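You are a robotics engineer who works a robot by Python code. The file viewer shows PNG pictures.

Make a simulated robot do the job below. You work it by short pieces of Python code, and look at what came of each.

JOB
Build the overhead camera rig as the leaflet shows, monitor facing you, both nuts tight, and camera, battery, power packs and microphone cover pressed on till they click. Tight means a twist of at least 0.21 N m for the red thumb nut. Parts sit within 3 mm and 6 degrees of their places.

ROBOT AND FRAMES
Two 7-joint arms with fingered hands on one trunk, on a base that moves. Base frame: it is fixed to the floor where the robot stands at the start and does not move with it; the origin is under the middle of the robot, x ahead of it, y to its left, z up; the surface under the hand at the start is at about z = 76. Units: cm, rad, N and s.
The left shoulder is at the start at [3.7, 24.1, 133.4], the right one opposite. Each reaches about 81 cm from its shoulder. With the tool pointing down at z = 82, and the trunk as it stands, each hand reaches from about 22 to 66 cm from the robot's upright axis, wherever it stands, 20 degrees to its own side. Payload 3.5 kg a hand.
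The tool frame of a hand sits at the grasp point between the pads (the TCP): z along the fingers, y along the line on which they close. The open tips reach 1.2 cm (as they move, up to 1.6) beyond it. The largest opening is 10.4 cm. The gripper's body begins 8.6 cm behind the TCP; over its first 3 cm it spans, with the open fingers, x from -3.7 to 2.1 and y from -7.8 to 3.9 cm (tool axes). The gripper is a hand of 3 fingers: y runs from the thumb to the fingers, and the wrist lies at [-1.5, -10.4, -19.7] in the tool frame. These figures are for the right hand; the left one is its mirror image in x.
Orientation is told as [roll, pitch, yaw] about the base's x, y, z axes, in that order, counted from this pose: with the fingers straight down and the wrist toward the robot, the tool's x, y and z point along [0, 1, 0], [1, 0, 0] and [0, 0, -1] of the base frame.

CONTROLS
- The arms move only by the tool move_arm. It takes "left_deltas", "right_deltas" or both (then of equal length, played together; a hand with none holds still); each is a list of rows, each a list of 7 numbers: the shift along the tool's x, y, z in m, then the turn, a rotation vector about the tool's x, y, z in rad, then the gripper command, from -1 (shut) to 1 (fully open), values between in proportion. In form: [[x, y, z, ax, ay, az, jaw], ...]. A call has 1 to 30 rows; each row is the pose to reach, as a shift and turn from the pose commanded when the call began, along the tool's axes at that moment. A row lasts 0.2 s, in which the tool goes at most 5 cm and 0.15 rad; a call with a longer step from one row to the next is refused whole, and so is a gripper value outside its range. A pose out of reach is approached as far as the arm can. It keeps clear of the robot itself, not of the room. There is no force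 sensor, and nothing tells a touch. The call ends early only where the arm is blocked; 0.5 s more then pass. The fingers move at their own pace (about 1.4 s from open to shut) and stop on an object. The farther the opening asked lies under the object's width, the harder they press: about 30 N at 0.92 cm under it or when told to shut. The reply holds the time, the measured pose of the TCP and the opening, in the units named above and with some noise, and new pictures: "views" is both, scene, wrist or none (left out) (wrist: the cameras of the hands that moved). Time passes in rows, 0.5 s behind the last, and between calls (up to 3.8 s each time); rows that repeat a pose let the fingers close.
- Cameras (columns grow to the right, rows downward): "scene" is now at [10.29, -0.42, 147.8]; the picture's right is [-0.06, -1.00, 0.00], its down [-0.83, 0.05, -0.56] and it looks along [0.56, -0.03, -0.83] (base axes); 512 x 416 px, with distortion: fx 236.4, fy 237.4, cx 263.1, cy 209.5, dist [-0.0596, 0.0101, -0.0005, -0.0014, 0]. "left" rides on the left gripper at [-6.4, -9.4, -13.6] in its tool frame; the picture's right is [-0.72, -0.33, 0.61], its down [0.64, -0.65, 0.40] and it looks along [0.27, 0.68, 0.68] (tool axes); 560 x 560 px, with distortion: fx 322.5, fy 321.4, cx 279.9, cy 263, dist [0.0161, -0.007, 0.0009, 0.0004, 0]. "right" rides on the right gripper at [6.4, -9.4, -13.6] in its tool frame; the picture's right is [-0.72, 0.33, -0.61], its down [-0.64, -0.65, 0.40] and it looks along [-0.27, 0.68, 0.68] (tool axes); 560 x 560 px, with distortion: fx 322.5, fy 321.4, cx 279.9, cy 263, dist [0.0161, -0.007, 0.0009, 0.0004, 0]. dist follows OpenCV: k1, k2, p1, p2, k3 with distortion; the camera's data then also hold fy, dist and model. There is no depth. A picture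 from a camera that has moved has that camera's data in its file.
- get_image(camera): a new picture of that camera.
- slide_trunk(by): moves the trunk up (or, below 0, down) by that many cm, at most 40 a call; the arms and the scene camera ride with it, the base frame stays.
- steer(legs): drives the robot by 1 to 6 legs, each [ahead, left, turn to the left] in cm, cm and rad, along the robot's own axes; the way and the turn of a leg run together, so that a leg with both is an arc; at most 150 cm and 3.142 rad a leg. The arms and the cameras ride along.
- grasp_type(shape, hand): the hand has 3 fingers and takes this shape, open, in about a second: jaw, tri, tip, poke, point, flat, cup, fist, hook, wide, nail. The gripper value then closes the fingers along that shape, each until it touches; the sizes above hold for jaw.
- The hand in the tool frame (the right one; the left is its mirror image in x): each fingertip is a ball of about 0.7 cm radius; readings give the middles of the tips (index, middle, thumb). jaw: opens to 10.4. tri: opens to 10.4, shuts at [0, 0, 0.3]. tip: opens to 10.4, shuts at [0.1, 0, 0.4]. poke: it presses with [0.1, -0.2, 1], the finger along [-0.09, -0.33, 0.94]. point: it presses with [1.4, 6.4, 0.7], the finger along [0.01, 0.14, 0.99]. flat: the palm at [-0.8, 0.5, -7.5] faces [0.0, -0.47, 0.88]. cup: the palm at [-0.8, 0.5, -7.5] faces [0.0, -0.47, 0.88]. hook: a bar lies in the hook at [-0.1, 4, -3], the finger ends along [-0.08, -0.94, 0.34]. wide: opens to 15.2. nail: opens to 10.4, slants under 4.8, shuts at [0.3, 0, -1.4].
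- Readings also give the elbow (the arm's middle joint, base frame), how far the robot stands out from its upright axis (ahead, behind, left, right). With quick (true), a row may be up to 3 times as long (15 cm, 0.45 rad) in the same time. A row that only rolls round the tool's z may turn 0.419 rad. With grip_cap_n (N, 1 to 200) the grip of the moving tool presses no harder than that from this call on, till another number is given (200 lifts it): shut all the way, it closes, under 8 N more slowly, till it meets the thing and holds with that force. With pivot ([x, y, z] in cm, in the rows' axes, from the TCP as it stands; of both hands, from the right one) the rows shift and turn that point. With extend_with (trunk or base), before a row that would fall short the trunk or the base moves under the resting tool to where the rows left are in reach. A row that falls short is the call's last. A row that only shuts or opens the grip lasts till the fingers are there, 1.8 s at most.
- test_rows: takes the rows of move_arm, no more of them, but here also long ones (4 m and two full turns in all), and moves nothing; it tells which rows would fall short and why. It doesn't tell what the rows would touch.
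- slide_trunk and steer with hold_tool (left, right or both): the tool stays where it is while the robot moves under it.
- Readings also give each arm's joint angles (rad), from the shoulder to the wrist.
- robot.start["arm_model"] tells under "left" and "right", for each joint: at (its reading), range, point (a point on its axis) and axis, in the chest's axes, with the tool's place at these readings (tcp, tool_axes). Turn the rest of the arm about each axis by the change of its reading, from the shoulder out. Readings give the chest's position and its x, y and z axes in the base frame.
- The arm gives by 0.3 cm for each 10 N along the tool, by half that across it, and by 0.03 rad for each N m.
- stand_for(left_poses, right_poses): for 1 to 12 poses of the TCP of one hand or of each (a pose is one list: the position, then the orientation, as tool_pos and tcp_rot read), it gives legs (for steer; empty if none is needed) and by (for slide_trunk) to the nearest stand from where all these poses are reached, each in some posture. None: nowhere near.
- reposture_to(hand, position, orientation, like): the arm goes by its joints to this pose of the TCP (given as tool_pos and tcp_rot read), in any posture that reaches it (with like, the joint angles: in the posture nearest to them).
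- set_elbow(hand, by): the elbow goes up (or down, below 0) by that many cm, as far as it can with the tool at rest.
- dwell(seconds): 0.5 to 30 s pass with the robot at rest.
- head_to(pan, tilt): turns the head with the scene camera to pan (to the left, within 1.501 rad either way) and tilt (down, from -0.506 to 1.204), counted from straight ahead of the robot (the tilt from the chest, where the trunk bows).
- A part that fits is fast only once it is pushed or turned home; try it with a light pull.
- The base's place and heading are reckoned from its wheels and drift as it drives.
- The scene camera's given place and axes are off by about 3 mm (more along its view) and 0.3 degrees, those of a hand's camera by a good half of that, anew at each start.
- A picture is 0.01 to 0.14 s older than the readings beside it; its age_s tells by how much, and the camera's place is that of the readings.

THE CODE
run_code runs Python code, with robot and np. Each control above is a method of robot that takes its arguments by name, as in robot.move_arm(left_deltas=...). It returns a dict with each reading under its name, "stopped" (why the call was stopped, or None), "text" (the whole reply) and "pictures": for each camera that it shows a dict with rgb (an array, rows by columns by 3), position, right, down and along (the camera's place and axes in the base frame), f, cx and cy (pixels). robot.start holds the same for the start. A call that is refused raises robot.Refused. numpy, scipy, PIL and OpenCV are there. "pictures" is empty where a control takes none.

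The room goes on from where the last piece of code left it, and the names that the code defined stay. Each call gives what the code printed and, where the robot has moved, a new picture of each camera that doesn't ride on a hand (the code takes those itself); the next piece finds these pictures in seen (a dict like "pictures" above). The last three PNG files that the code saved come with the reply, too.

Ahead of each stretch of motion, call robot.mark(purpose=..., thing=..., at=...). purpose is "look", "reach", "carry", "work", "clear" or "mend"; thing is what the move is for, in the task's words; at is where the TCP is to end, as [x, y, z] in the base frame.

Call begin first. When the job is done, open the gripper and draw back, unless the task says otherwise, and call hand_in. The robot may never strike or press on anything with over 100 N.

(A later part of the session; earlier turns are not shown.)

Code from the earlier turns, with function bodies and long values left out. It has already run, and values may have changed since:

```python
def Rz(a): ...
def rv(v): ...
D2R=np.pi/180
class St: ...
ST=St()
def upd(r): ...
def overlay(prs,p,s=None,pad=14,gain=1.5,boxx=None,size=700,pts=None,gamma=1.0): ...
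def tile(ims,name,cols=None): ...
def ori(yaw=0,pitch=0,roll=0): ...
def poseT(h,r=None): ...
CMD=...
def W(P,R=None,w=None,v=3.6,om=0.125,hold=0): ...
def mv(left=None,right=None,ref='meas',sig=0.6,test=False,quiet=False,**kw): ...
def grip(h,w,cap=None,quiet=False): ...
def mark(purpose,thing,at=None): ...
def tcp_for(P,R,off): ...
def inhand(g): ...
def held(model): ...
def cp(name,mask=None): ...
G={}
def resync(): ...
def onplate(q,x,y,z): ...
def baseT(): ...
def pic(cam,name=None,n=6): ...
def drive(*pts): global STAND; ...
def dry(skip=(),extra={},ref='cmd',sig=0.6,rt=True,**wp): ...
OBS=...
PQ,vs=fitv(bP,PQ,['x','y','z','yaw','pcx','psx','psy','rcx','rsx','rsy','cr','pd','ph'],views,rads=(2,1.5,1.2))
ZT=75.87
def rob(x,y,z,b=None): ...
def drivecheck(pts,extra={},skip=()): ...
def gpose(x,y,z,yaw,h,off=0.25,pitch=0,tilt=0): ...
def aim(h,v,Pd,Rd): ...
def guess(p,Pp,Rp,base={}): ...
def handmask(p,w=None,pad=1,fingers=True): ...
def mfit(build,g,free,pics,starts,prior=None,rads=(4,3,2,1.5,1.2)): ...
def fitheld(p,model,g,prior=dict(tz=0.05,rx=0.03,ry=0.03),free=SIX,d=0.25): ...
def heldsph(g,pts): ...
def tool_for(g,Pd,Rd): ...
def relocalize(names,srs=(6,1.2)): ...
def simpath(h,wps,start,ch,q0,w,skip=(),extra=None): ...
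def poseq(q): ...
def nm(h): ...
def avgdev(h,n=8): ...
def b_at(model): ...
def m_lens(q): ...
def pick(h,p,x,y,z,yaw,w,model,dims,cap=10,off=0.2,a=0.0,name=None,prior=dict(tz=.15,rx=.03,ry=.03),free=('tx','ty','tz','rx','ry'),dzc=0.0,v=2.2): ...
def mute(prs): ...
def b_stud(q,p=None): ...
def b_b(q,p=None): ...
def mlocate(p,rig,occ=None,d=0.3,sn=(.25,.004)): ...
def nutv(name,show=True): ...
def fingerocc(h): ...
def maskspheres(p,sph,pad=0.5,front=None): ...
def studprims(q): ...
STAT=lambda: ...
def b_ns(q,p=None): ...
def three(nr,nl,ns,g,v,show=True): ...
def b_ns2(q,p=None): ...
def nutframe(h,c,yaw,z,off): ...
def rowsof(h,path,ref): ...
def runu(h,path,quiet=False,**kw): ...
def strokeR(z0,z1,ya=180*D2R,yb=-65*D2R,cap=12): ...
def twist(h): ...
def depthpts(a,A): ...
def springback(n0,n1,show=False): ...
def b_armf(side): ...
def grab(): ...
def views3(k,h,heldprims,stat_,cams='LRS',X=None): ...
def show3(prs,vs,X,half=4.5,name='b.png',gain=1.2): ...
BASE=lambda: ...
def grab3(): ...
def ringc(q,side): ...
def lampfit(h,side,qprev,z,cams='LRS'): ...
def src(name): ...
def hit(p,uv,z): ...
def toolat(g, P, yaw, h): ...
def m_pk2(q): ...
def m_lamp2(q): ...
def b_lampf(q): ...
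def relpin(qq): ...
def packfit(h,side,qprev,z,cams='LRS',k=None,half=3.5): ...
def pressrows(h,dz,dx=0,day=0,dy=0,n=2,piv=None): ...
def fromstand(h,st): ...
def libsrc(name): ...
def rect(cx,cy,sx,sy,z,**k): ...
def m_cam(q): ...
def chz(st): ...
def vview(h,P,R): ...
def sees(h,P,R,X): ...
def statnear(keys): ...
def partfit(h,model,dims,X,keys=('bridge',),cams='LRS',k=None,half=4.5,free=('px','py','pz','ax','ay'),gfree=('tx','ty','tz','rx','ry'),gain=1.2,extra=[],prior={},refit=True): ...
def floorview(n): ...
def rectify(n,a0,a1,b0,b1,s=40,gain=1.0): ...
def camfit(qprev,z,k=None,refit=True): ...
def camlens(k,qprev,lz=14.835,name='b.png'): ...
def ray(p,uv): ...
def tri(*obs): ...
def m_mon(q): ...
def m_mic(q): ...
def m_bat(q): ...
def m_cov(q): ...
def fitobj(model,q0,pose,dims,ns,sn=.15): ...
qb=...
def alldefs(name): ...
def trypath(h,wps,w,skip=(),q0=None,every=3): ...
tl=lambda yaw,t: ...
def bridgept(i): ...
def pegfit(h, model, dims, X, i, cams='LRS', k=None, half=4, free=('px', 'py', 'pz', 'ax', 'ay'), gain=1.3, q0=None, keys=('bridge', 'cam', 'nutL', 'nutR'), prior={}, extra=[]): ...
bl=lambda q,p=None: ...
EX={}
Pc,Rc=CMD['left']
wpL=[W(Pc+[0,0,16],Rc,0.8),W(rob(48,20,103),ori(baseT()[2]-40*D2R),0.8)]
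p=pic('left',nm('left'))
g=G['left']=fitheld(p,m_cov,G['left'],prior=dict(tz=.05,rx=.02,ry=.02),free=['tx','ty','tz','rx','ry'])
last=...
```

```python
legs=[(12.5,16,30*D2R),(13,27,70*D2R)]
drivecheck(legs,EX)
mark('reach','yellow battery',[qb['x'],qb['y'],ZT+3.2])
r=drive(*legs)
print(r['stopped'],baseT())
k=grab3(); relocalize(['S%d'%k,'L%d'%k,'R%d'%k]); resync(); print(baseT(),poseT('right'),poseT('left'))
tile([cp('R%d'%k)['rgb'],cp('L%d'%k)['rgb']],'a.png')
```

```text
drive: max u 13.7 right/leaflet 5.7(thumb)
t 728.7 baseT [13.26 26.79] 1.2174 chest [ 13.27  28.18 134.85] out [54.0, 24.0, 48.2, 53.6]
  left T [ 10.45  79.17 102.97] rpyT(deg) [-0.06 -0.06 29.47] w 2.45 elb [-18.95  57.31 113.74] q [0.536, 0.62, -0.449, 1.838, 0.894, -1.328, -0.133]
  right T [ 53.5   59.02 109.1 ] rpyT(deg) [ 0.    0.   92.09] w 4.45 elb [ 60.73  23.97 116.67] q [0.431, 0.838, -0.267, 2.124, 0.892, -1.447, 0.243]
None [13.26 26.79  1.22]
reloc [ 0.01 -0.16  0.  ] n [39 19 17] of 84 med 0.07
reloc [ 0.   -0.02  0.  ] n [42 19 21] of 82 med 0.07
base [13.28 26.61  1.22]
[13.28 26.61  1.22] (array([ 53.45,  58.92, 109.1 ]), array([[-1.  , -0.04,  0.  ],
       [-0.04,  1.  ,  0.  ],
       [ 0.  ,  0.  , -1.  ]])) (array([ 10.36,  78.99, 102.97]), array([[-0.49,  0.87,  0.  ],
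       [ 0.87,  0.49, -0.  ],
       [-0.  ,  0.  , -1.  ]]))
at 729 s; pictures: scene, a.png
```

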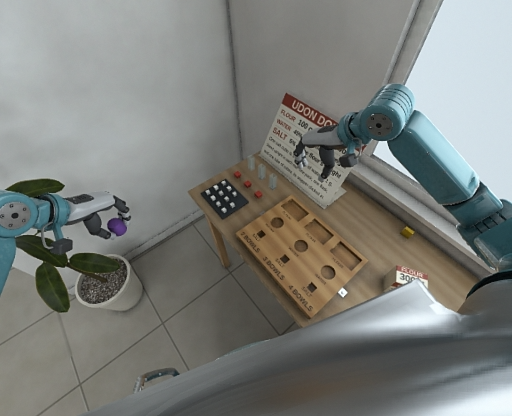

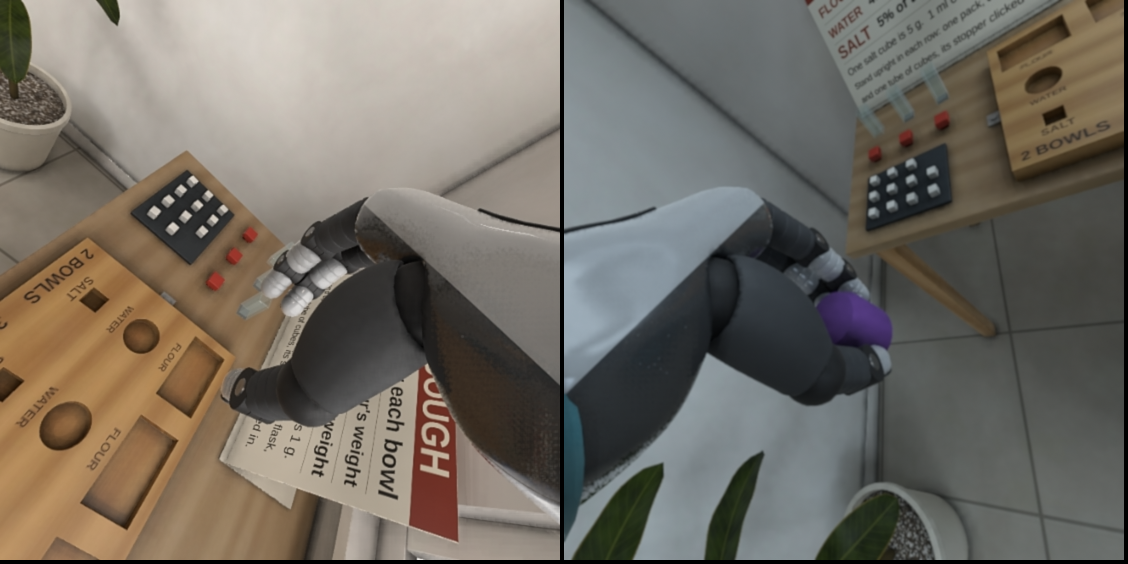

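```python
TILT=-13*D2R
Pg,Rg=gpose(qb['x'],qb['y'],ZT+3.17,qb['a'],'right',off=0.25,tilt=TILT)
print(Pg,Rg)
wpR=[W(Pg-Rg[:,2]*15,Rg,4.6),W(Pg-Rg[:,2]*4.0,Rg,4.6)]
dry(right=wpR,extra=EX)
dry(right=wpR+[W(Pg,Rg,4.6)],extra=EX,skip=('batt','table'))
trypath('right',[(Pg-Rg[:,2]*15,Rg),(Pg,Rg)],4.6,skip=('batt','table'),every=2)
print(alldefs('W')[-1]); print(OBS['wall'])
```

```text
[84.39 33.82 78.98] [[-0.97 -0.05  0.22]
 [-0.05  1.    0.01]
 [-0.22  0.   -0.97]]
right n 16 end [83.49 33.78 82.88] rpy [-13.    0.   92.8] ikerr 0.01 q [-0.11  0.83  0.28  0.87  1.63 -0.82 -1.61] elb [ 58.  14. 115.] | wall 2.1(finger@15), batt 2.6(finger@15)
arm-arm 36.1
every row is in reach
right n 18 end [84.39 33.82 78.98] rpy [-13.    0.   92.8] ikerr 0.01 q [ 0.24  0.78  0.24  0.36  1.66 -0.87 -1.99] elb [ 59.  21. 115.] | wall 1.8(finger@17)
arm-arm 36.1
every row is in reach
  q [ 0.24  0.78  0.25  0.36  1.64 -0.87 -1.99] err 0.01 marg 0.33 j4 maxdq 0.38 wall 1.8(finger), f300 6.3(cam), leaflet 8.2(upper), card 15.4(finger)
     [ 55.  57. 108.] [ 0.33  0.9  -0.2   2.13  0.92 -1.38  0.2 ] [ 61.  21. 117.]
     [ 59.  54. 106.] [ 0.07  1.02 -0.03  2.12  0.98 -1.22  0.1 ] [ 62.  16. 119.]
     [ 63.  50. 104.] [-0.21  1.07  0.18  2.08  1.05 -1.07 -0.05] [ 61.  12. 121.]
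     [ 67.  46. 101.] [-0.42  1.04  0.37  2.    1.12 -0.98 -0.25] [ 60.   9. 121.]
     [71. 43. 99.] [-0.54  0.99  0.49  1.89  1.21 -0.91 -0.48] [ 59.   7. 121.]
     [75. 39. 97.] [-0.59  0.95  0.55  1.74  1.33 -0.87 -0.73] [ 58.   6. 120.]
     [79. 35. 95.] [-0.59  0.93  0.57  1.56  1.45 -0.84 -0.99] [ 57.   6. 120.]
     [82. 34. 91.] [-0.48  0.91  0.5   1.35  1.54 -0.82 -1.22] [ 57.   7. 118.]
     [83. 34. 86.] [-0.28  0.86  0.36  1.1   1.59 -0.81 -1.42] [ 58.  10. 116.]
     [84. 34. 81.] [-0.01  0.8   0.28  0.74  1.63 -0.84 -1.71] [ 58.  15. 114.]
('lib', 'def W(P,R=None,w=None,v=3.6,om=0.125,hold=0): return dict(P=None if P is None else np.array(P,float),R=R,w=w,v=v,om=om,hold=hold)\n')
[<Prim object at 0x7f77559b41d0>, <Prim object at 0x7f77559b4150>]
at 729 s; pictures: scene
```

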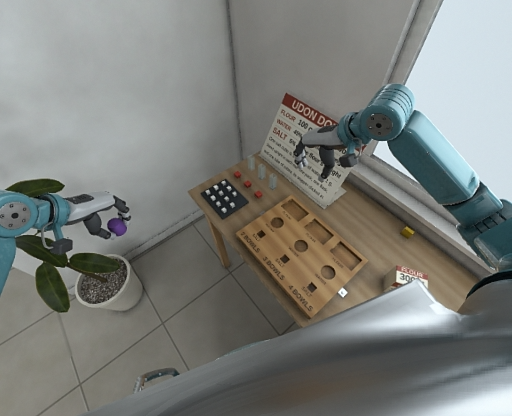

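```python
mark('reach','yellow battery',Pg)
wpR=[W(Pg-Rg[:,2]*15,Rg,4.6),W(Pg-Rg[:,2]*4.5,Rg,4.6,v=2.5)]
mv(right=wpR,ref='cmd')
p=pic('right',nm('right'))
print(alldefs('mfit')[-1]); print(alldefs('b_at')[-1]); print(alldefs('mlocate')[-1])
tile([overlay(b_at(m_bat)(qb,p),p,size=900)],'right.png')
```

```text
right t=733.2 [83.46 33.79 83.24] rpy [-12.83   0.    92.89] dev [ 0.09  0.02 -0.13] drot(mrad) [-0.  3.  1.] w 4.45 elb [ 58.  13. 115.] q [-0.12  0.81  0.34  0.91  1.57 -0.85 -1.58]
('code59', "def mfit(build,g,free,pics,starts,prior=None,rads=(4,3,2,1.5,1.2)):\n    best=None\n    for s_ in starts:\n        g2=dict(g)\n        for k,v in s_.items(): g2[k]=g2[k]+v\n        g2=fit(build,g2,list(free),pics,rads=rads,prior=prior,verbose=False); sc=np.mean([score(build(g2,p),p) for p in pics])\n        if best is None or sc>best[0]: best=(sc,g2)\n    print('score %.2f'%best[0],{k:round(float(best[1][k]),3) for k in free}); return best[1]\n")
('code166', "def b_at(model): return lambda q,p=None: place(model(q),q['x'],q['y'],ZT,q.get('a',0))\n")
('code191', "def mlocate(p,rig,occ=None,d=0.3,sn=(.25,.004)):\n    best=None\n    for s_ in[(0,0,0),(d,0,0),(-d,0,0),(0,d,0),(0,-d,0),(0,0,d),(0,0,-d)]:\n        v=locate(corr(p,np.r_[s_,0,0,0]),rig,occ,rads=(5,4,3,2,1.5),sn=sn,verbose=False); sc=score(rig+(mute(occ) if occ else []),v)\n        if best is None or sc>best[0]: best=(sc,v)\n    print('view score %.2f'%best[0],best[1]['position']-p['position']); return best[1]\n")
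at 733 s; pictures: scene, right.png
```

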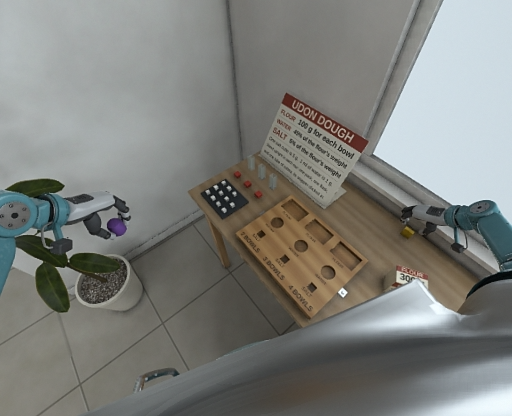

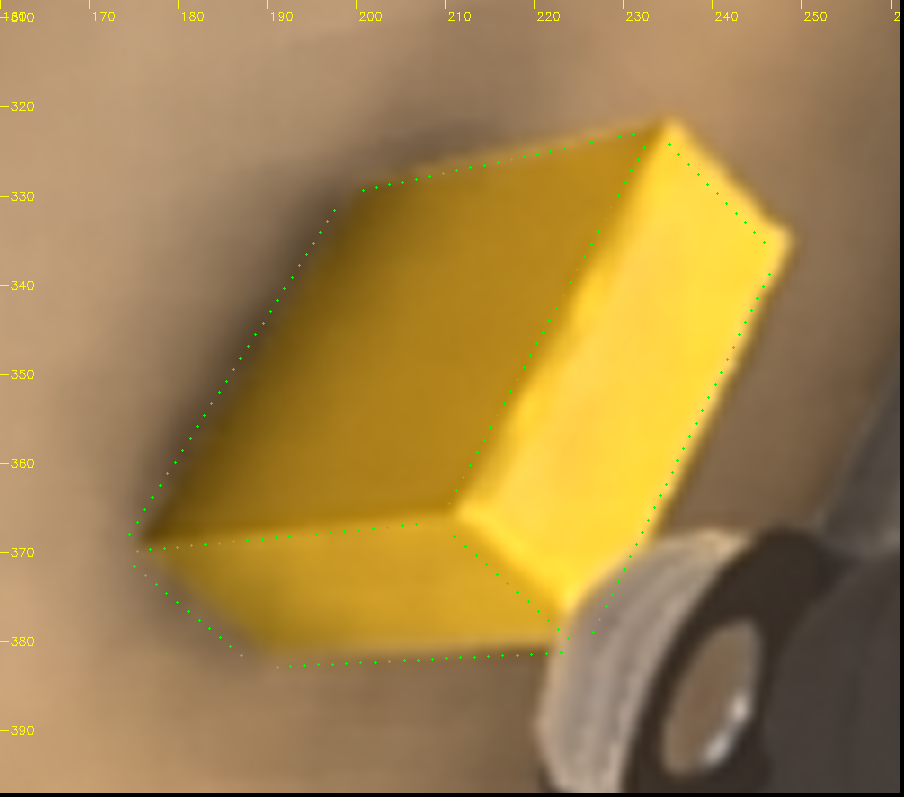

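```python
st=[{},{'x':.1},{'y':.1},{'x':-.1},{'y':-.1}]
qb2=mfit(b_at(m_bat),qb,['x','y','a'],[handmask(p)],st)
qb3=mfit(b_at(m_bat),qb2,['x','y','a','bl','bw','bh'],[handmask(p)],st)
tile([overlay(b_at(m_bat)(qb3,p),p,size=900),p['rgb']],'right.png')
print(alldefs('guess')[-1]); print(alldefs('fitheld')[-1]); print(alldefs('held')[-1]); print(alldefs('inhand')[-1]); print(alldefs('partpose')[-1])
```

```text
score 0.74 {'x': 84.715, 'y': 33.978, 'a': 1.624}
score 0.78 {'x': 84.714, 'y': 33.99, 'a': 1.62, 'bl': 3.207, 'bw': 1.415, 'bh': 3.579}
('code58', 'def guess(p,Pp,Rp,base={}):\n    P,R=toolof(p); t=R.T@(np.array(Pp,float)-P); M=R.T@Rp@FL.T; yaw=np.arctan2(M[1,0],M[0,0]); a=Ro.from_matrix(M@Rz(-yaw)).as_rotvec()\n    return dict(base,tx=t[0],ty=t[1],tz=t[2],rx=a[0],ry=a[1],rz=yaw+a[2])\n')
('code59', "def fitheld(p,model,g,prior=dict(tz=0.05,rx=0.03,ry=0.03),free=SIX,d=0.25):\n    p=handmask(p,fingers=False)\n    return mfit(held(model),g,free,[p],[{},{'ty':d},{'ty':-d},{'tx':d},{'tx':-d}],prior)\n")
('code28', 'def held(model):\n    def b(g,p):\n        P,R=toolof(p); t,M=inhand(g); return placeR(model(g),P+R@t,R@M)\n    return b\n')
('code28', "def inhand(g): return np.array([g['tx'],g['ty'],g['tz']]),rv([g['rx'],g['ry'],0])@Rz(g['rz'])@FL\n")
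('code31', 'def partpose(g,p):\n    P,R=toolof(p); t,M=inhand(g); return P+R@t,R@M\n')
at 733 s; pictures: right.png
```

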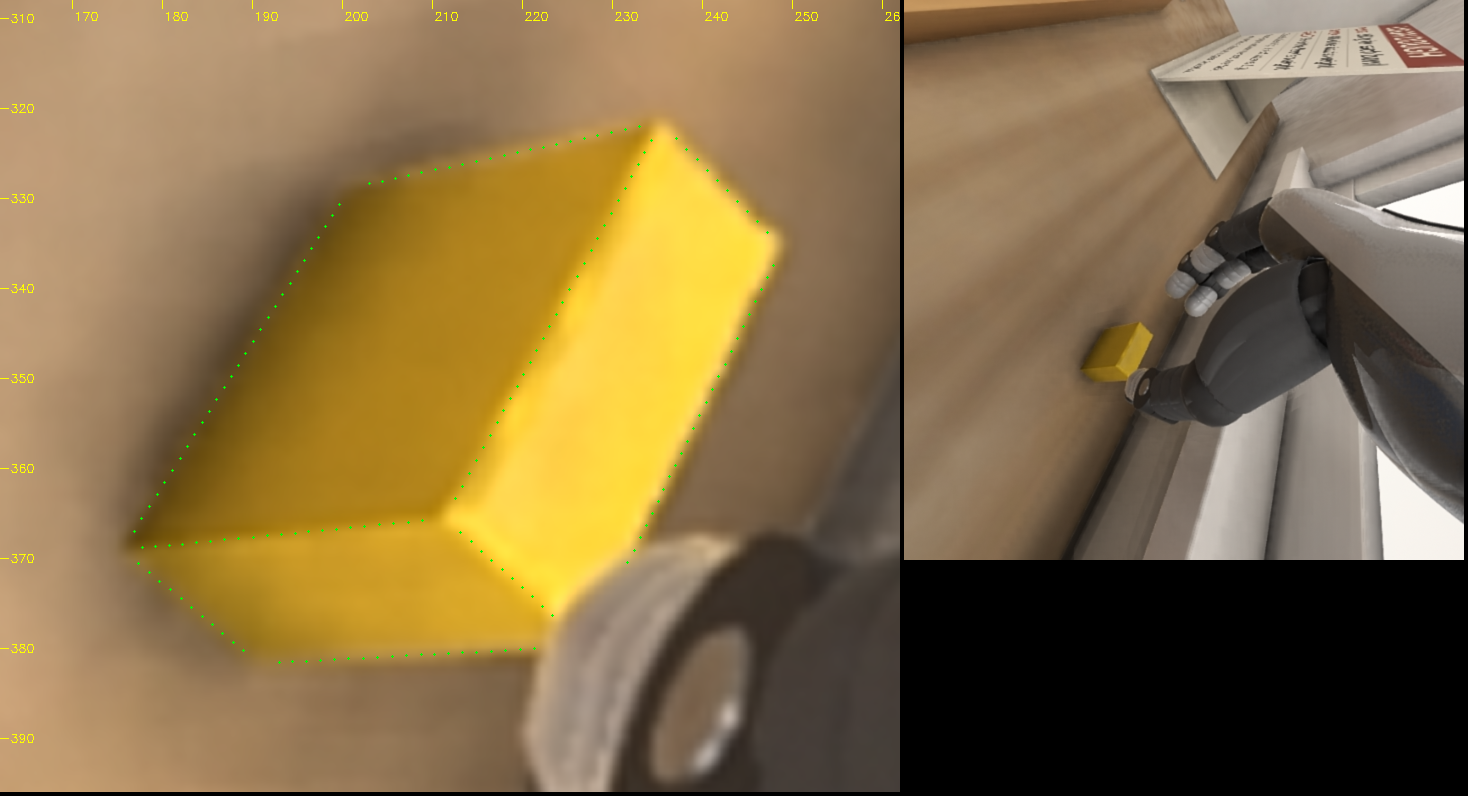

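```python
BAT=dict(bl=3.2,bw=1.41,bh=3.59)
qb=qb3
Rg=ori(qb['a'])@rv([0,TILT,0]); Pg=tcp_for([qb['x'],qb['y'],ZT+2.92],Rg,[-0.25,0,0.38])
Pa,Ra=aim('right',p,Pg,Rg); print(Pg,Pa)
dry(right=[W(Pa,Ra,4.6,v=1.6)],skip=('batt','table'),extra=EX)
mv(right=[W(Pa,Ra,4.6,v=1.6)],ref='cmd')
p=pic('right',nm('right'))
qb4=mfit(b_at(m_bat),dict(qb,**BAT),['x','y','a'],[handmask(p)],st)
print(guess(p,[qb4['x'],qb4['y'],ZT+2.92],Rz(qb4['a'])))
tile([overlay(b_at(m_bat)(qb4,p),p,boxx=(160,250,330,420),size=900)],'right.png')
```

```text
[84.39 33.97 79.1 ] [84.25 33.9  79.26]
right n 5 end [84.25 33.9  79.26] rpy [-13.2  -0.   92.7] ikerr 0.01 q [ 0.16  0.77  0.3   0.48  1.6  -0.87 -1.91] elb [ 59.  19. 114.] | wall 1.9(finger@4)
arm-arm 36.1
every row is in reach
right t=734.5 [84.2  33.8  79.12] rpy [-12.78  -0.11  92.89] dev [-0.05 -0.1  -0.14] drot(mrad) [2. 7. 3.] w 4.45 elb [ 59.  19. 114.] q [ 0.18  0.77  0.3   0.46  1.59 -0.88 -1.92]
score 0.51 {'x': 84.792, 'y': 34.157, 'a': 1.646}
{'tx': np.float64(-0.39535024904035254), 'ty': np.float64(0.12078999325400265), 'tz': np.float64(0.4742807750675377), 'rx': np.float64(0.0027987318784017936), 'ry': np.float64(0.2231238968140374), 'rz': np.float64(-0.022610449794017294)}
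at 735 s; pictures: scene, right.png
```

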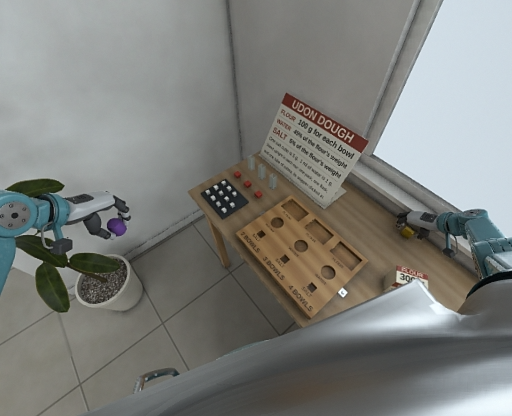

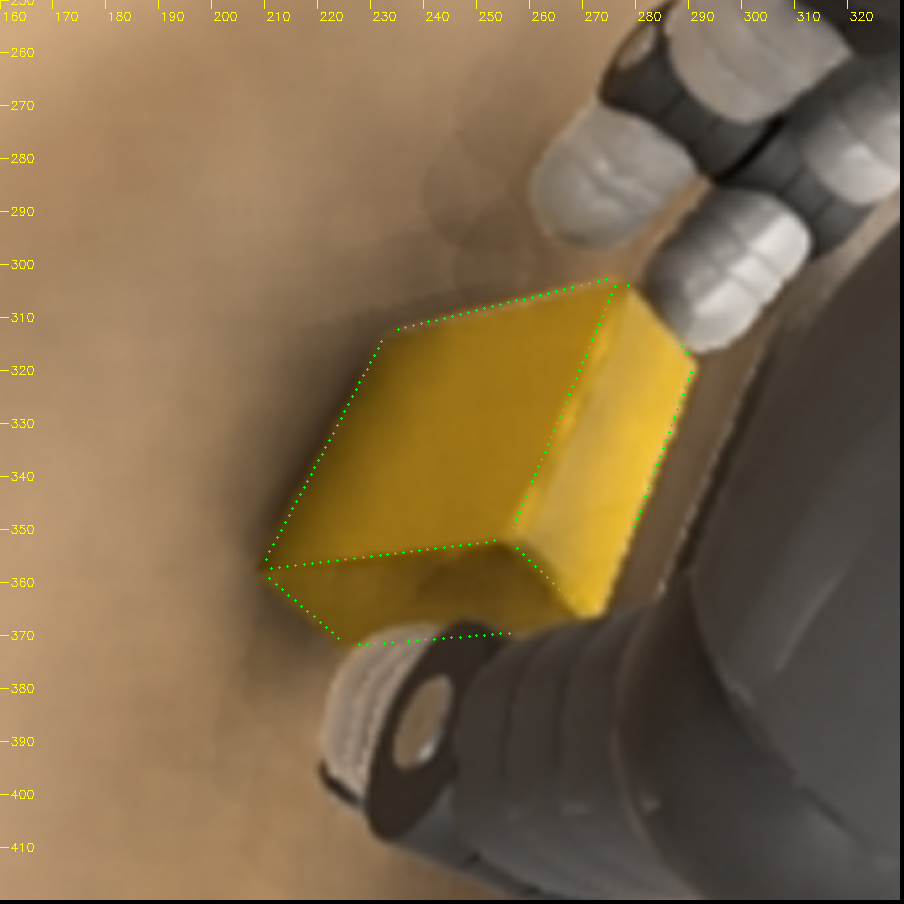

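```python
g0=guess(p,[qb['x'],qb['y'],ZT],Rz(qb['a']),BAT)
for pr in (dict(tz=.1,rx=.01,ry=.01),dict(tz=1,rx=.01,ry=.01)):
    g=mfit(held(m_bat),g0,['tx','ty','tz','rz'],[handmask(p)],[{},{'ty':.1},{'ty':-.1},{'tx':.1},{'tx':-.1},{'tz':-.1,'ty':-.1}],pr)
    t,M=inhand(g); print(t+M@[0,0,2.92],g['rz'])
print(g0, ST.r['right_fingertips'])
tile([overlay(held(m_bat)(g,p),p,boxx=(190,280,310,400),size=900)],'right.png')
```

```text
score 0.59 {'tx': 0.336, 'ty': -0.016, 'tz': 3.125, 'rz': -0.012}
[-0.31 -0.01  0.28] -0.012463830985586753
score 0.59 {'tx': 0.35, 'ty': -0.037, 'tz': 3.089, 'rz': -0.011}
[-0.3  -0.03  0.24] -0.011447153421853987
{'bl': 3.2, 'bw': 1.41, 'bh': 3.59, 'tx': np.float64(0.3346769788709897), 'ty': np.float64(-0.04984634315107606), 'tz': np.float64(3.3021740059454667), 'rx': np.float64(0.002725698510897437), 'ry': np.float64(0.22312480204619836), 'rz': np.float64(0.0031445011570333595)} [[0.62, 3.04, 0.37], [-1.14, 3.02, 0.4], [0.0, -3.15, 0.31]]
at 735 s; pictures: right.png
```

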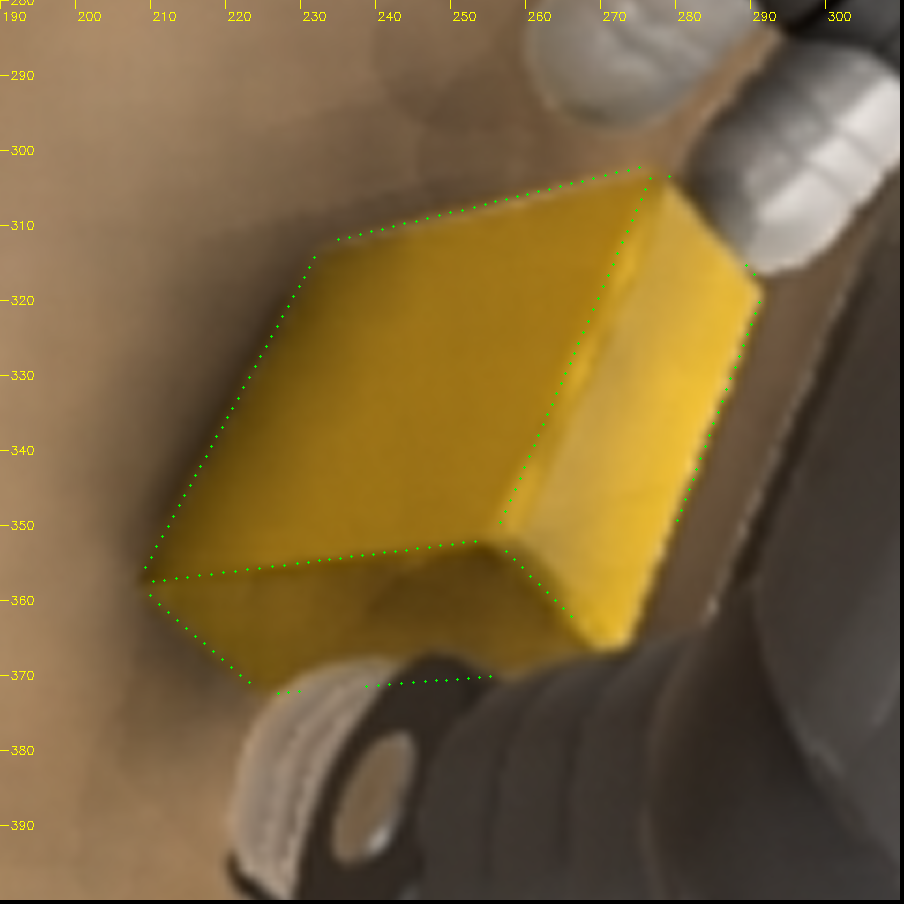

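```python
grip('right',0.8,cap=10)
p=pic('right',nm('right'))
g=G['right']=fitheld(p,m_bat,dict(g,tz=3.2),prior=dict(tz=.1,rx=.03,ry=.03),d=0.12)
t,M=inhand(g); print(t+M@[0,0,2.92])
tile([overlay(held(m_bat)(g,p),p,boxx=(190,280,310,400),size=900)],'right.png')
```

```text
right t=735.6 [84.38 33.86 79.24] rpy [-12.78  -0.    92.89] dev [ 0.13 -0.04 -0.02] drot(mrad) [-0.  7.  3.] w 2.5 elb [ 59.  20. 114.] q [ 0.18  0.77  0.3   0.45  1.59 -0.88 -1.92]
tips [[0.65, 2.05, 0.36], [-1.12, 2.01, 0.56], [0.03, -2.1, 0.35]]
score 0.59 {'tx': 0.329, 'ty': 0.109, 'tz': 3.173, 'rx': 0.01, 'ry': 0.209, 'rz': -0.005}
[-0.28  0.14  0.32]
at 736 s; pictures: scene, right.png
```

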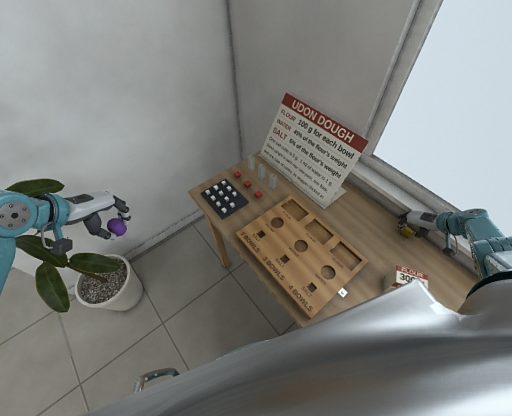

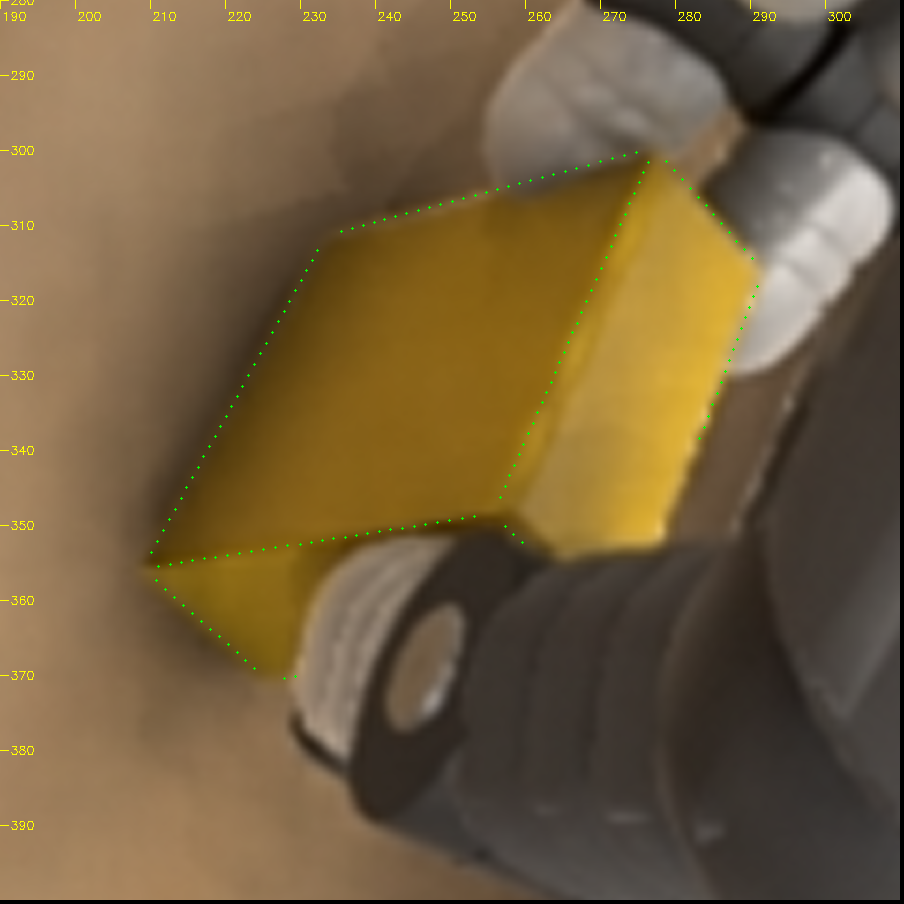

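```python
OBS.pop('batt',None)
EX['right']=heldsph(G['right'],[(0.9,0,0.9,1.3),(-0.9,0,0.9,1.3),(0,0,2.5,1.7)])
Pc,Rc=CMD['right']
b=baseT()
Rcar=ori(b[2]+5*D2R)@rv([0,TILT,0])
wpR=[W(Pc-Rc[:,2]*15,Rc,0.8),W(rob(47,-17,103),Rcar,0.8)]
dry(right=wpR,extra=EX)
print(PQ, alldefs('toolat')[-1], alldefs('tool_for')[-1], alldefs('sees')[-1], alldefs('poseq')[-1], alldefs('qfrom')[-1])
print(G['right'],G['left'])
```

```text
right n 20 end [ 45.41  64.9  103.  ] rpy [-13.    0.   74.9] ikerr 0.01 q [ 0.47  0.29 -0.55  2.    0.   -1.72  0.4 ] elb [ 48.  33. 109.] | table 0.6(held@0), wall 2.0(finger@0)
arm-arm 25.9
every row is in reach
{'x': 53.031321800780454, 'y': -64.5416038422063, 'z': 77.15784966097516, 'yaw': -0.0027226619792388687, 'pcx': -5.52, 'psx': 19.821119977119317, 'psy': 42.96468090217837, 'pt': 1.0, 'rcx': -4.0, 'rsx': 14.230503488082142, 'rsy': 19.039048514653686, 'cr': 4.726084535089252, 'pd': 18.5, 'pw': 1.6, 'ph': 3.0, 'pch': 0.2} ('code241', 'def toolat(g,P,yaw,h):\n    # tool pose that stands the held part upright at P with the hand at this yaw\n    t,M=inhand(g); R=ori(yaw); Rp=level(R@M); R=Rp@M.T; return np.array(P,float)-R@t,R\n') ('code60', 'def tool_for(g,Pd,Rd):\n    t,M=inhand(g); R=Rd@M.T; return np.array(Pd,float)-R@t,R\n') ('code285', "def sees(h,P,R,X):\n    v=vview(h,P,R); uv=proj(v,np.array(X,float)); d=np.array(X)-v['position']; m=handmask(dict(pRef[h]))['mask']\n    ok=0<uv[0]<559 and 0<uv[1]<559\n    dist=cv2.distanceTransform((m==0).astype(np.uint8),cv2.DIST_L2,3)[int(uv[1]),int(uv[0])] if ok else -1\n    return 'px %s free %.0f dist %.0f elev %.0f bearing %.0f'%(np.round(uv),dist,np.linalg.norm(d),np.degrees(np.arcsin(-d[2]/np.linalg.norm(d))),np.degrees(np.arctan2(d[1],d[0])))\n") ('code124', "def poseq(q): return onplate(PQ,q['px'],q['py'],q['pz']),Rz(PQ['yaw'])@rv([q['ax'],q['ay'],0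])@Rz(q['az'])\n") ('code124', "def qfrom(P,R):\n    e=Rz(-PQ['yaw'])@(P-onplate(PQ,0,0,0)); M=Rz(-PQ['yaw'])@R; yaw=np.arctan2(M[1,0],M[0,0]); a=Ro.from_matrix(M@Rz(-yaw)).as_rotvec()\n    return dict(px=e[0],py=e[1],pz=e[2],ax=a[0],ay=a[1],az=yaw+a[2])\n")
{'bl': 3.2, 'bw': 1.41, 'bh': 3.59, 'tx': 0.3293079807264738, 'ty': 0.10914230232520455, 'tz': 3.17328040570828, 'rx': 0.01005045092472595, 'ry': 0.20856538645290396, 'rz': -0.00494325927030753} {'r': 1.67788973809856, 'h1': 2.619354282581512, 'h': 3.243822827800997, 'rt': 1.3985773483577928, 'tx': 0.35828681706310267, 'ty': 0.32958643599252935, 'tz': 1.6685674124149108, 'rx': 0.020402195721042772, 'ry': 0.0062256362671581356, 'rz': np.float64(-0.9271372006194503)}
at 736 s; pictures: scene
```

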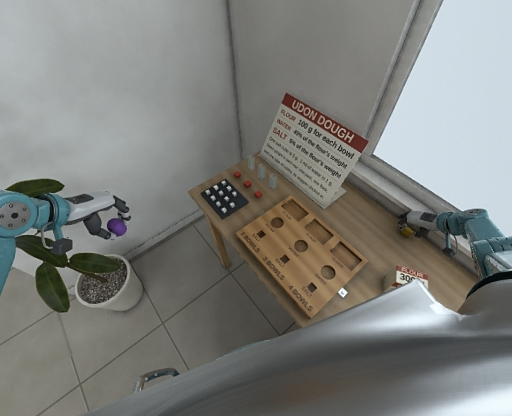

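```python
SLOT=(-0.05,-4.05); CTOP=22.92
Pb,Rb=tool_for(G['right'],*poseq(dict(px=SLOT[0],py=SLOT[1],pz=CTOP-2.0,ax=0,ay=0,az=0))); print(Pb,Rb)
Pm,Rm=toolat(G['left'],onplate(PQ,0.03,-11.24,20.7),-35*D2R,'left'); print(Pm)
Xs=onplate(PQ,SLOT[0],SLOT[1],CTOP); Xm=onplate(PQ,0.03,-11.24,23.0)
qR0=np.array([0.431,0.836,-0.269,2.124,0.89,-1.447,0.243]); qL0=np.array(ST.r['left_joint angles'])
def relpose(h,st,P=None,R=None,dz=10):
    b=baseT(); P0,R0=(P,R) if P is not None else CMD[h]
    L=Rz(b[2]).T@(P0-[b[0],b[1],0]); return Rz(st[2]*D2R)@L+[st[0],st[1],dz],Rz(st[2]*D2R-b[2])@R0
for st_ in [(11.5,-62,0,144.8),(11.5,-62,8,144.8),(11.5,-66,0,144.8),(11.5,-66,-8,144.8)]:
    print(st_); ch=chz(st_)
    s0=relpose('right',st_,rob(52,-20,100),ori(b[2]+20*D2R)@rv([0,TILT,0])); print(s0[0])
    qa,_,o=simpath('right',[(Pb+[0,0,8],Rb),(Pb,Rb)],s0,ch,qR0,2.5,skip=('camP',))
    s1=relpose('left',st_); print(s1[0])
    ql,_,o=simpath('left',[(np.array([43.5,-35,101.5]),ori(-60*D2R))],s1,ch,qL0,2.5)
    ql,_,o=simpath('left',[(np.array([45,-55,112]),ori(-45*D2R)),(Pm+[0,0,8],Rm),(Pm,Rm)],(np.array([43.5,-35,101.5]),ori(-60*D2R)),ch,ql,2.5,skip=('micP',))
    qa,_,o=simpath('right',[(Pb+[0,0,8],Rb),(np.array([44,-97,103]),ori(55*D2R))],(Pb,Rb),ch,qa,2.5,skip=('camP',))
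for P_,y_ in [((43.5,-35,101.5),-60),((43.5,-40,104),-60),((40,-42,104),-45),((45,-42,105),-70),((40,-45,103),-40),((36,-48,102),-30)]:
    print(P_,y_,sees('left',np.array(P_,float),ori(y_*D2R),Xs))
```

```text
[ 52.83 -68.26 101.25] [[ 0.01  1.    0.01]
 [ 0.98 -0.01 -0.21]
 [-0.21  0.01 -0.98]]
[ 52.53 -75.86  99.52]
(11.5, -62, 0, 144.8)
[ 63.5 -82.  110. ]
  q [ 0.39  0.16 -0.97  1.71 -0.24 -1.56  0.88] err 0.00 marg 0.21 j6 maxdq 0.10 rbridge 2.7(finger), lensP 3.6(finger), micP 5.1(finger), monP 9.2(finger)
[ 59.66 -41.25 112.97]
  q [-0.1   0.95 -0.31  1.96  1.23 -0.93 -0.71] err 0.00 marg 0.55 j4 maxdq 0.10 leaflet 5.4(finger), nutL 9.6(finger), rbridge 9.6(finger), monP 10.5(finger)
  q [ 0.45 -0.19 -0.93  1.26  0.   -1.04  0.39] err 0.00 marg 0.20 j2 maxdq 0.14 rbridge 1.9(finger), camP 3.2(thumb), nutR 3.9(finger), upR 5.1(finger)
  q [ 0.12  1.37 -0.72  1.86  1.71 -0.55 -0.88] err 0.01 marg 0.21 j6 maxdq 0.39 rbridge 5.4(finger), micP 5.7(finger), lensP 6.2(finger), nutR 8.0(finger)
(11.5, -62, 8, 144.8)
[ 65.78 -74.57 110.  ]
  q [ 0.32  0.27 -0.9   1.83 -0.25 -1.62  0.94] err 0.00 marg 0.14 j6 maxdq 0.12 rbridge 2.7(finger), lensP 3.6(finger), micP 5.1(finger), monP 9.2(finger)
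[ 56.3  -34.75 112.97]
  q [ 0.15  0.8  -0.47  1.85  1.2  -1.07 -0.77] err 0.00 marg 0.65 j4 maxdq 0.12 leaflet 4.4(finger), rbridge 9.9(finger), nutL 10.4(finger), upL 11.5(finger)
  q [ 0.5  -0.31 -1.    1.1   0.05 -0.97  0.33] err 0.00 marg 0.09 j2 maxdq 0.14 rbridge 1.9(finger), camP 3.2(thumb), nutR 3.9(finger), upR 5.1(finger)
  q [-0.16  1.62 -0.72  1.94  2.26 -0.21 -1.28] err 0.01 marg 0.14 j6 maxdq 1.03 rbridge 5.4(finger), micP 5.7(finger), lensP 6.2(finger), nutR 8.0(finger)
(11.5, -66, 0, 144.8)
[ 63.5 -86.  110. ]
  q [ 0.43  0.05 -1.02  1.6  -0.27 -1.58  0.92] err 0.00 marg 0.20 j6 maxdq 0.09 rbridge 2.7(finger), lensP 3.6(finger), micP 5.1(finger), monP 9.2(finger)
[ 59.66 -45.25 112.97]
  q [-0.16  1.   -0.22  1.89  1.37 -0.92 -0.86] err 0.00 marg 0.60 j4 maxdq 0.12 leaflet 6.0(finger), monP 8.7(finger), nutL 9.0(finger), rbridge 9.2(finger)
  q [ 0.41 -0.08 -0.91  1.41  0.06 -1.08  0.35] err 0.00 marg 0.19 j4 maxdq 0.16 rbridge 1.9(finger), camP 3.2(thumb), nutR 3.9(finger), upR 5.1(finger)
  q [ 0.19  1.31 -0.78  1.95  1.46 -0.56 -0.61] err 0.00 marg 0.20 j6 maxdq 0.35 rbridge 5.4(finger), micP 5.7(finger), lensP 6.2(finger), nutR 8.0(finger)
(11.5, -66, -8, 144.8)
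[ 60.21 -93.04 110.  ]
  q [ 0.48 -0.06 -1.08  1.48 -0.26 -1.5   0.87] err 0.00 marg 0.27 j6 maxdq 0.08 rbridge 2.7(finger), lensP 3.6(finger), micP 5.1(finger), monP 9.2(finger)
[ 62.08 -52.15 112.97]
  q [-0.58  1.09  0.06  1.97  1.44 -0.74 -0.85] err 0.00 marg 0.50 j4 maxdq 0.13 monP 6.0(finger), leaflet 6.2(finger), nutL 7.9(finger), rbridge 8.4(finger)
  q [ 0.35  0.03 -0.83  1.54  0.02 -1.13  0.41] err 0.00 marg 0.07 j4 maxdq 0.19 rbridge 1.9(finger), camP 3.2(thumb), nutR 3.9(finger), upR 5.1(finger)
  q [ 0.37  1.08 -0.8   1.84  1.41 -0.8  -0.68] err 0.01 marg 0.27 j6 maxdq 0.27 rbridge 5.4(finger), micP 5.7(finger), lensP 6.2(finger), nutR 8.0(finger)
(43.5, -35, 101.5) -60 px [252.  67.] free 135 dist 46 elev 19 bearing -63
(43.5, -40, 104) -60 px [262. 110.] free 98 dist 43 elev 24 bearing -60
(40, -42, 104) -45 px [288.  90.] free 128 dist 41 elev 25 bearing -50
(45, -42, 105) -70 px [245. 150.] free 54 dist 42 elev 26 bearing -63
(40, -45, 103) -40 px [292.  90.] free 129 dist 38 elev 25 bearing -46
(36, -48, 102) -30 px [284.  86.] free 130 dist 38 elev 24 bearing -35
at 736 s; pictures: none, as the robot has not moved
```

```python
Rcar=ori(b[2]+15*D2R)@rv([0,TILT,0])
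wpR=[W(Pc-Rc[:,2]*15,Rc,0.8,v=3),W(rob(51,-20,100.5),Rcar,0.8)]
dry(right=wpR,extra=EX)
mark('carry','yellow battery',Pb+[0,0,4])
mv(right=wpR,ref='cmd')
r=upd(robot.slide_trunk(by=10.5)); resync(); print(r['stopped'],r['chest position'],poseT('left')[0],poseT('right')[0])
p=pic('right',nm('right'))
g=G['right']=fitheld(p,m_bat,G['right'],prior=dict(tz=.1,rx=.03,ry=.03),d=0.12)
tile([overlay(held(m_bat)(g,p),p,boxx=(190,280,310,400),size=900)],'right.png')
for legs in ([(12,10,10*D2R),(11.5,-65,0)],[(11,5,20*D2R),(11.5,-65,0)],[(11.5,-65,0)],[(11,-20,35*D2R),(11.5,-65,0)]):
    drivecheck(legs,EX)
```

```text
right n 20 end [ 49.61  67.63 100.5 ] rpy [-13.    0.   84.9] ikerr 0.01 q [ 0.48  0.37 -0.48  1.84  0.19 -1.46  0.2 ] elb [ 51.  32. 110.] | table 0.5(held@0), wall 1.9(finger@0)
arm-arm 29.8
every row is in reach
right t=740.1 [ 49.53  67.62 100.36] rpy [-12.89   0.    85.1 ] dev [-0.07 -0.01 -0.14] drot(mrad) [0. 2. 4.] w 2.39 elb [ 50.  32. 110.] q [ 0.47  0.36 -0.46  1.84  0.18 -1.46  0.18]
None [22.38, 22.04, 145.26] [ 10.39  78.84 113.32] [ 49.8   67.6  110.93]
score 0.67 {'tx': 0.183, 'ty': 0.133, 'tz': 3.221, 'rx': 0.024, 'ry': 0.124, 'rz': -0.072}
drive: max u 14.9 
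drive: max u 14.7 
drive: max u 26.8 right/wall 8.1(finger)
drive: max u 15.8 left/leaflet 8.5(held)
at 742 s; pictures: scene, right.png
```

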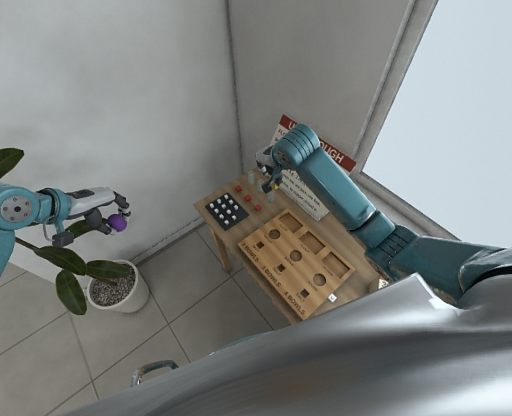

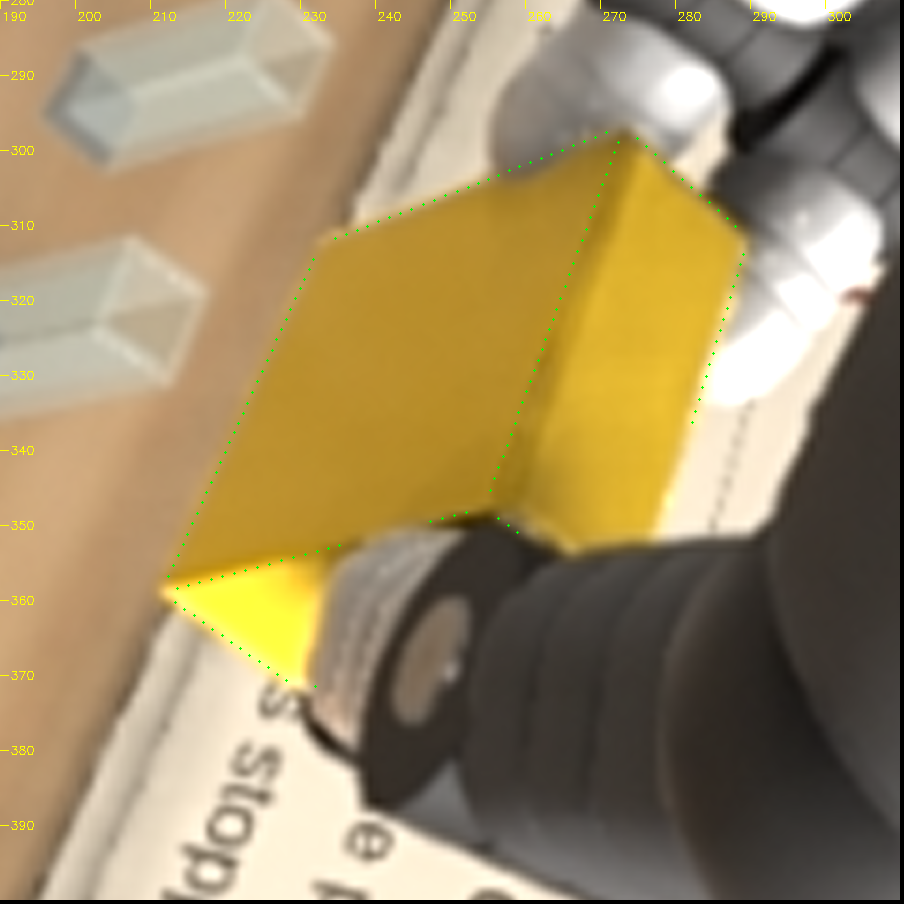

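```python
for i in range(3):
    p=pic('right',nm('right'))
    g=fitheld(p,m_bat,G['right'],prior=dict(tz=.1,rx=.05,ry=.05),d=0.12)
    print(ST.r['time_s'],ST.r['right_fingertips'],ST.r['right_width'])
t,M=inhand(g)
tips=np.array(ST.r['right_fingertips']); print((tips-t)@M)
tile([overlay(held(m_bat)(g,p),p,boxx=(190,280,310,400),size=900)],'right.png')
```

```text
score 0.68 {'tx': 0.18, 'ty': 0.132, 'tz': 3.22, 'rx': 0.024, 'ry': 0.123, 'rz': -0.071}
742.0 [[0.65, 2.05, 0.36], [-1.1, 1.6, 0.35], [-0.05, -2.0, 0.22]] 2.39
score 0.68 {'tx': 0.181, 'ty': 0.132, 'tz': 3.221, 'rx': 0.025, 'ry': 0.123, 'rz': -0.071}
742.0 [[0.65, 2.05, 0.36], [-1.1, 1.6, 0.35], [-0.05, -2.0, 0.22]] 2.39
score 0.68 {'tx': 0.18, 'ty': 0.133, 'tz': 3.222, 'rx': 0.025, 'ry': 0.123, 'rz': -0.071}
742.0 [[0.65, 2.05, 0.36], [-1.1, 1.6, 0.35], [-0.05, -2.0, 0.22]] 2.39
[[ 1.9   0.69  2.83]
 [ 1.33 -1.01  3.04]
 [-2.19  0.29  2.95]]
at 742 s; pictures: right.png
```

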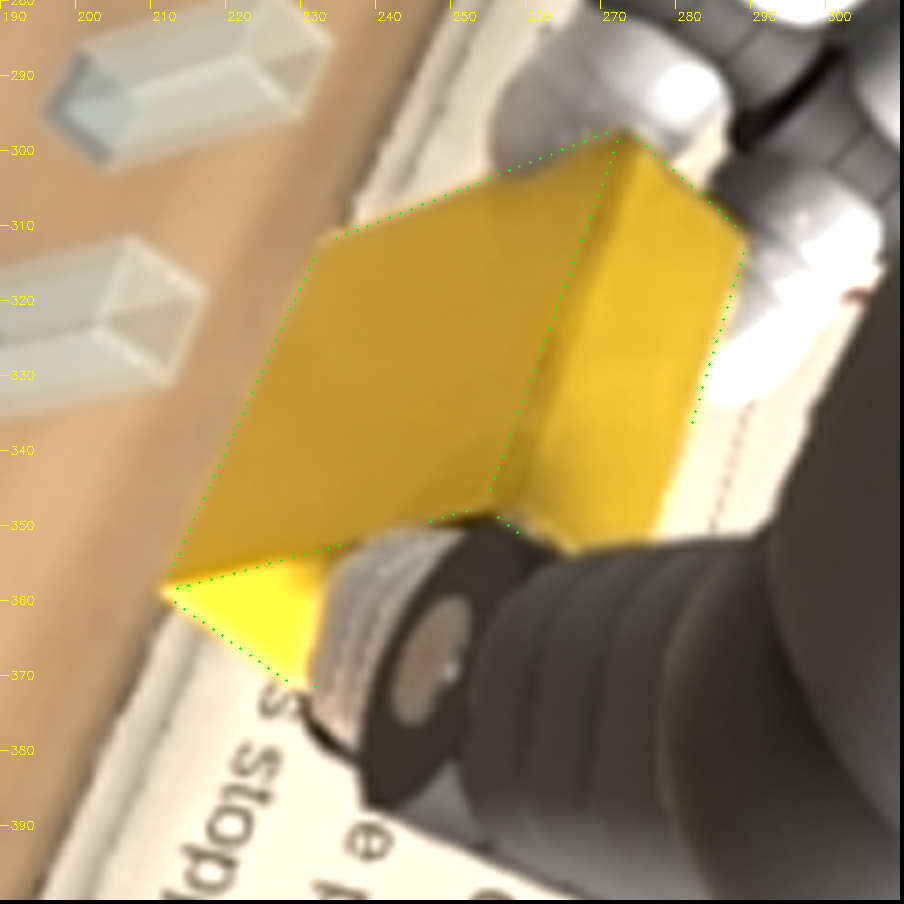

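```python
G['right']=g
EX['right']=heldsph(G['right'],[(0.9,0,0.9,1.3),(-0.9,0,0.9,1.3),(0,0,2.5,1.7)])
for legs in ([(10,10,15*D2R),(11.5,-65,0)],[(10,8,10*D2R),(11.5,-65,0)],[(10.5,12,12*D2R),(11.5,-65,0)],[(9.5,5,15*D2R),(11.5,-65,0)]):
    drivecheck(legs,EX)
```

```text
drive: max u 14.0 
drive: max u 14.4 
drive: max u 14.0 
drive: max u 14.4
at 742 s; pictures: none, as the robot has not moved
```

```python
mark('carry','yellow battery and purple cover to the rig',Pb+[0,0,8])
r=drive((10.5,12,12*D2R),(11.5,-65,0))
print(r['stopped'],baseT())
k=grab3(); relocalize(['S%d'%k,'L%d'%k,'R%d'%k]); resync(); print(baseT(),poseT('right')[0],poseT('left')[0])
p=cp('R%d'%k); g=fitheld(p,m_bat,G['right'],prior=dict(tz=.1,rx=.05,ry=.05),d=0.12); print(ST.r['right_fingertips'])
tile([overlay(held(m_bat)(g,p),p,boxx=(190,280,310,400),size=560),cp('R%d'%k)['rgb'],cp('L%d'%k)['rgb']],'a.png')
```

```text
t 749.0 baseT [ 11.24 -64.9 ] -0.0137 chest [ 11.84 -65.05 145.29] out [56.7, 24.0, 49.2, 38.8]
  left T [ 59.91 -45.4  113.45] rpyT(deg) [  0.    -0.06 -41.12] w 2.48 elb [ 29.86 -23.75 126.05] q [0.578, 0.665, -0.545, 1.789, 0.939, -1.262, -0.105]
  right T [ 62.25 -86.2  110.9 ] rpyT(deg) [-12.89   0.    14.57] w 2.26 elb [ 28.04 -97.3  119.93] q [0.447, 0.305, -0.41, 1.792, 0.159, -1.45, 0.112]
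None [ 11.24 -64.9   -0.01]
reloc [-0.63  0.43  0.  ] n [41  0  0] of 42 med 0.05
reloc [-0.03 -0.01  0.  ] n [42  0  0] of 42 med 0.05
base [ 10.58 -64.49  -0.01]
[ 10.58 -64.49  -0.01] [ 61.69 -85.55 110.9 ] [ 59.17 -44.77 113.45]
score 0.78 {'tx': 0.198, 'ty': 0.228, 'tz': 3.351, 'rx': 0.047, 'ry': 0.169, 'rz': -0.067}
[[0.65, 2.05, 0.36], [-1.13, 1.71, 0.57], [-0.05, -2.0, 0.22]]
at 749 s; pictures: scene, a.png
```

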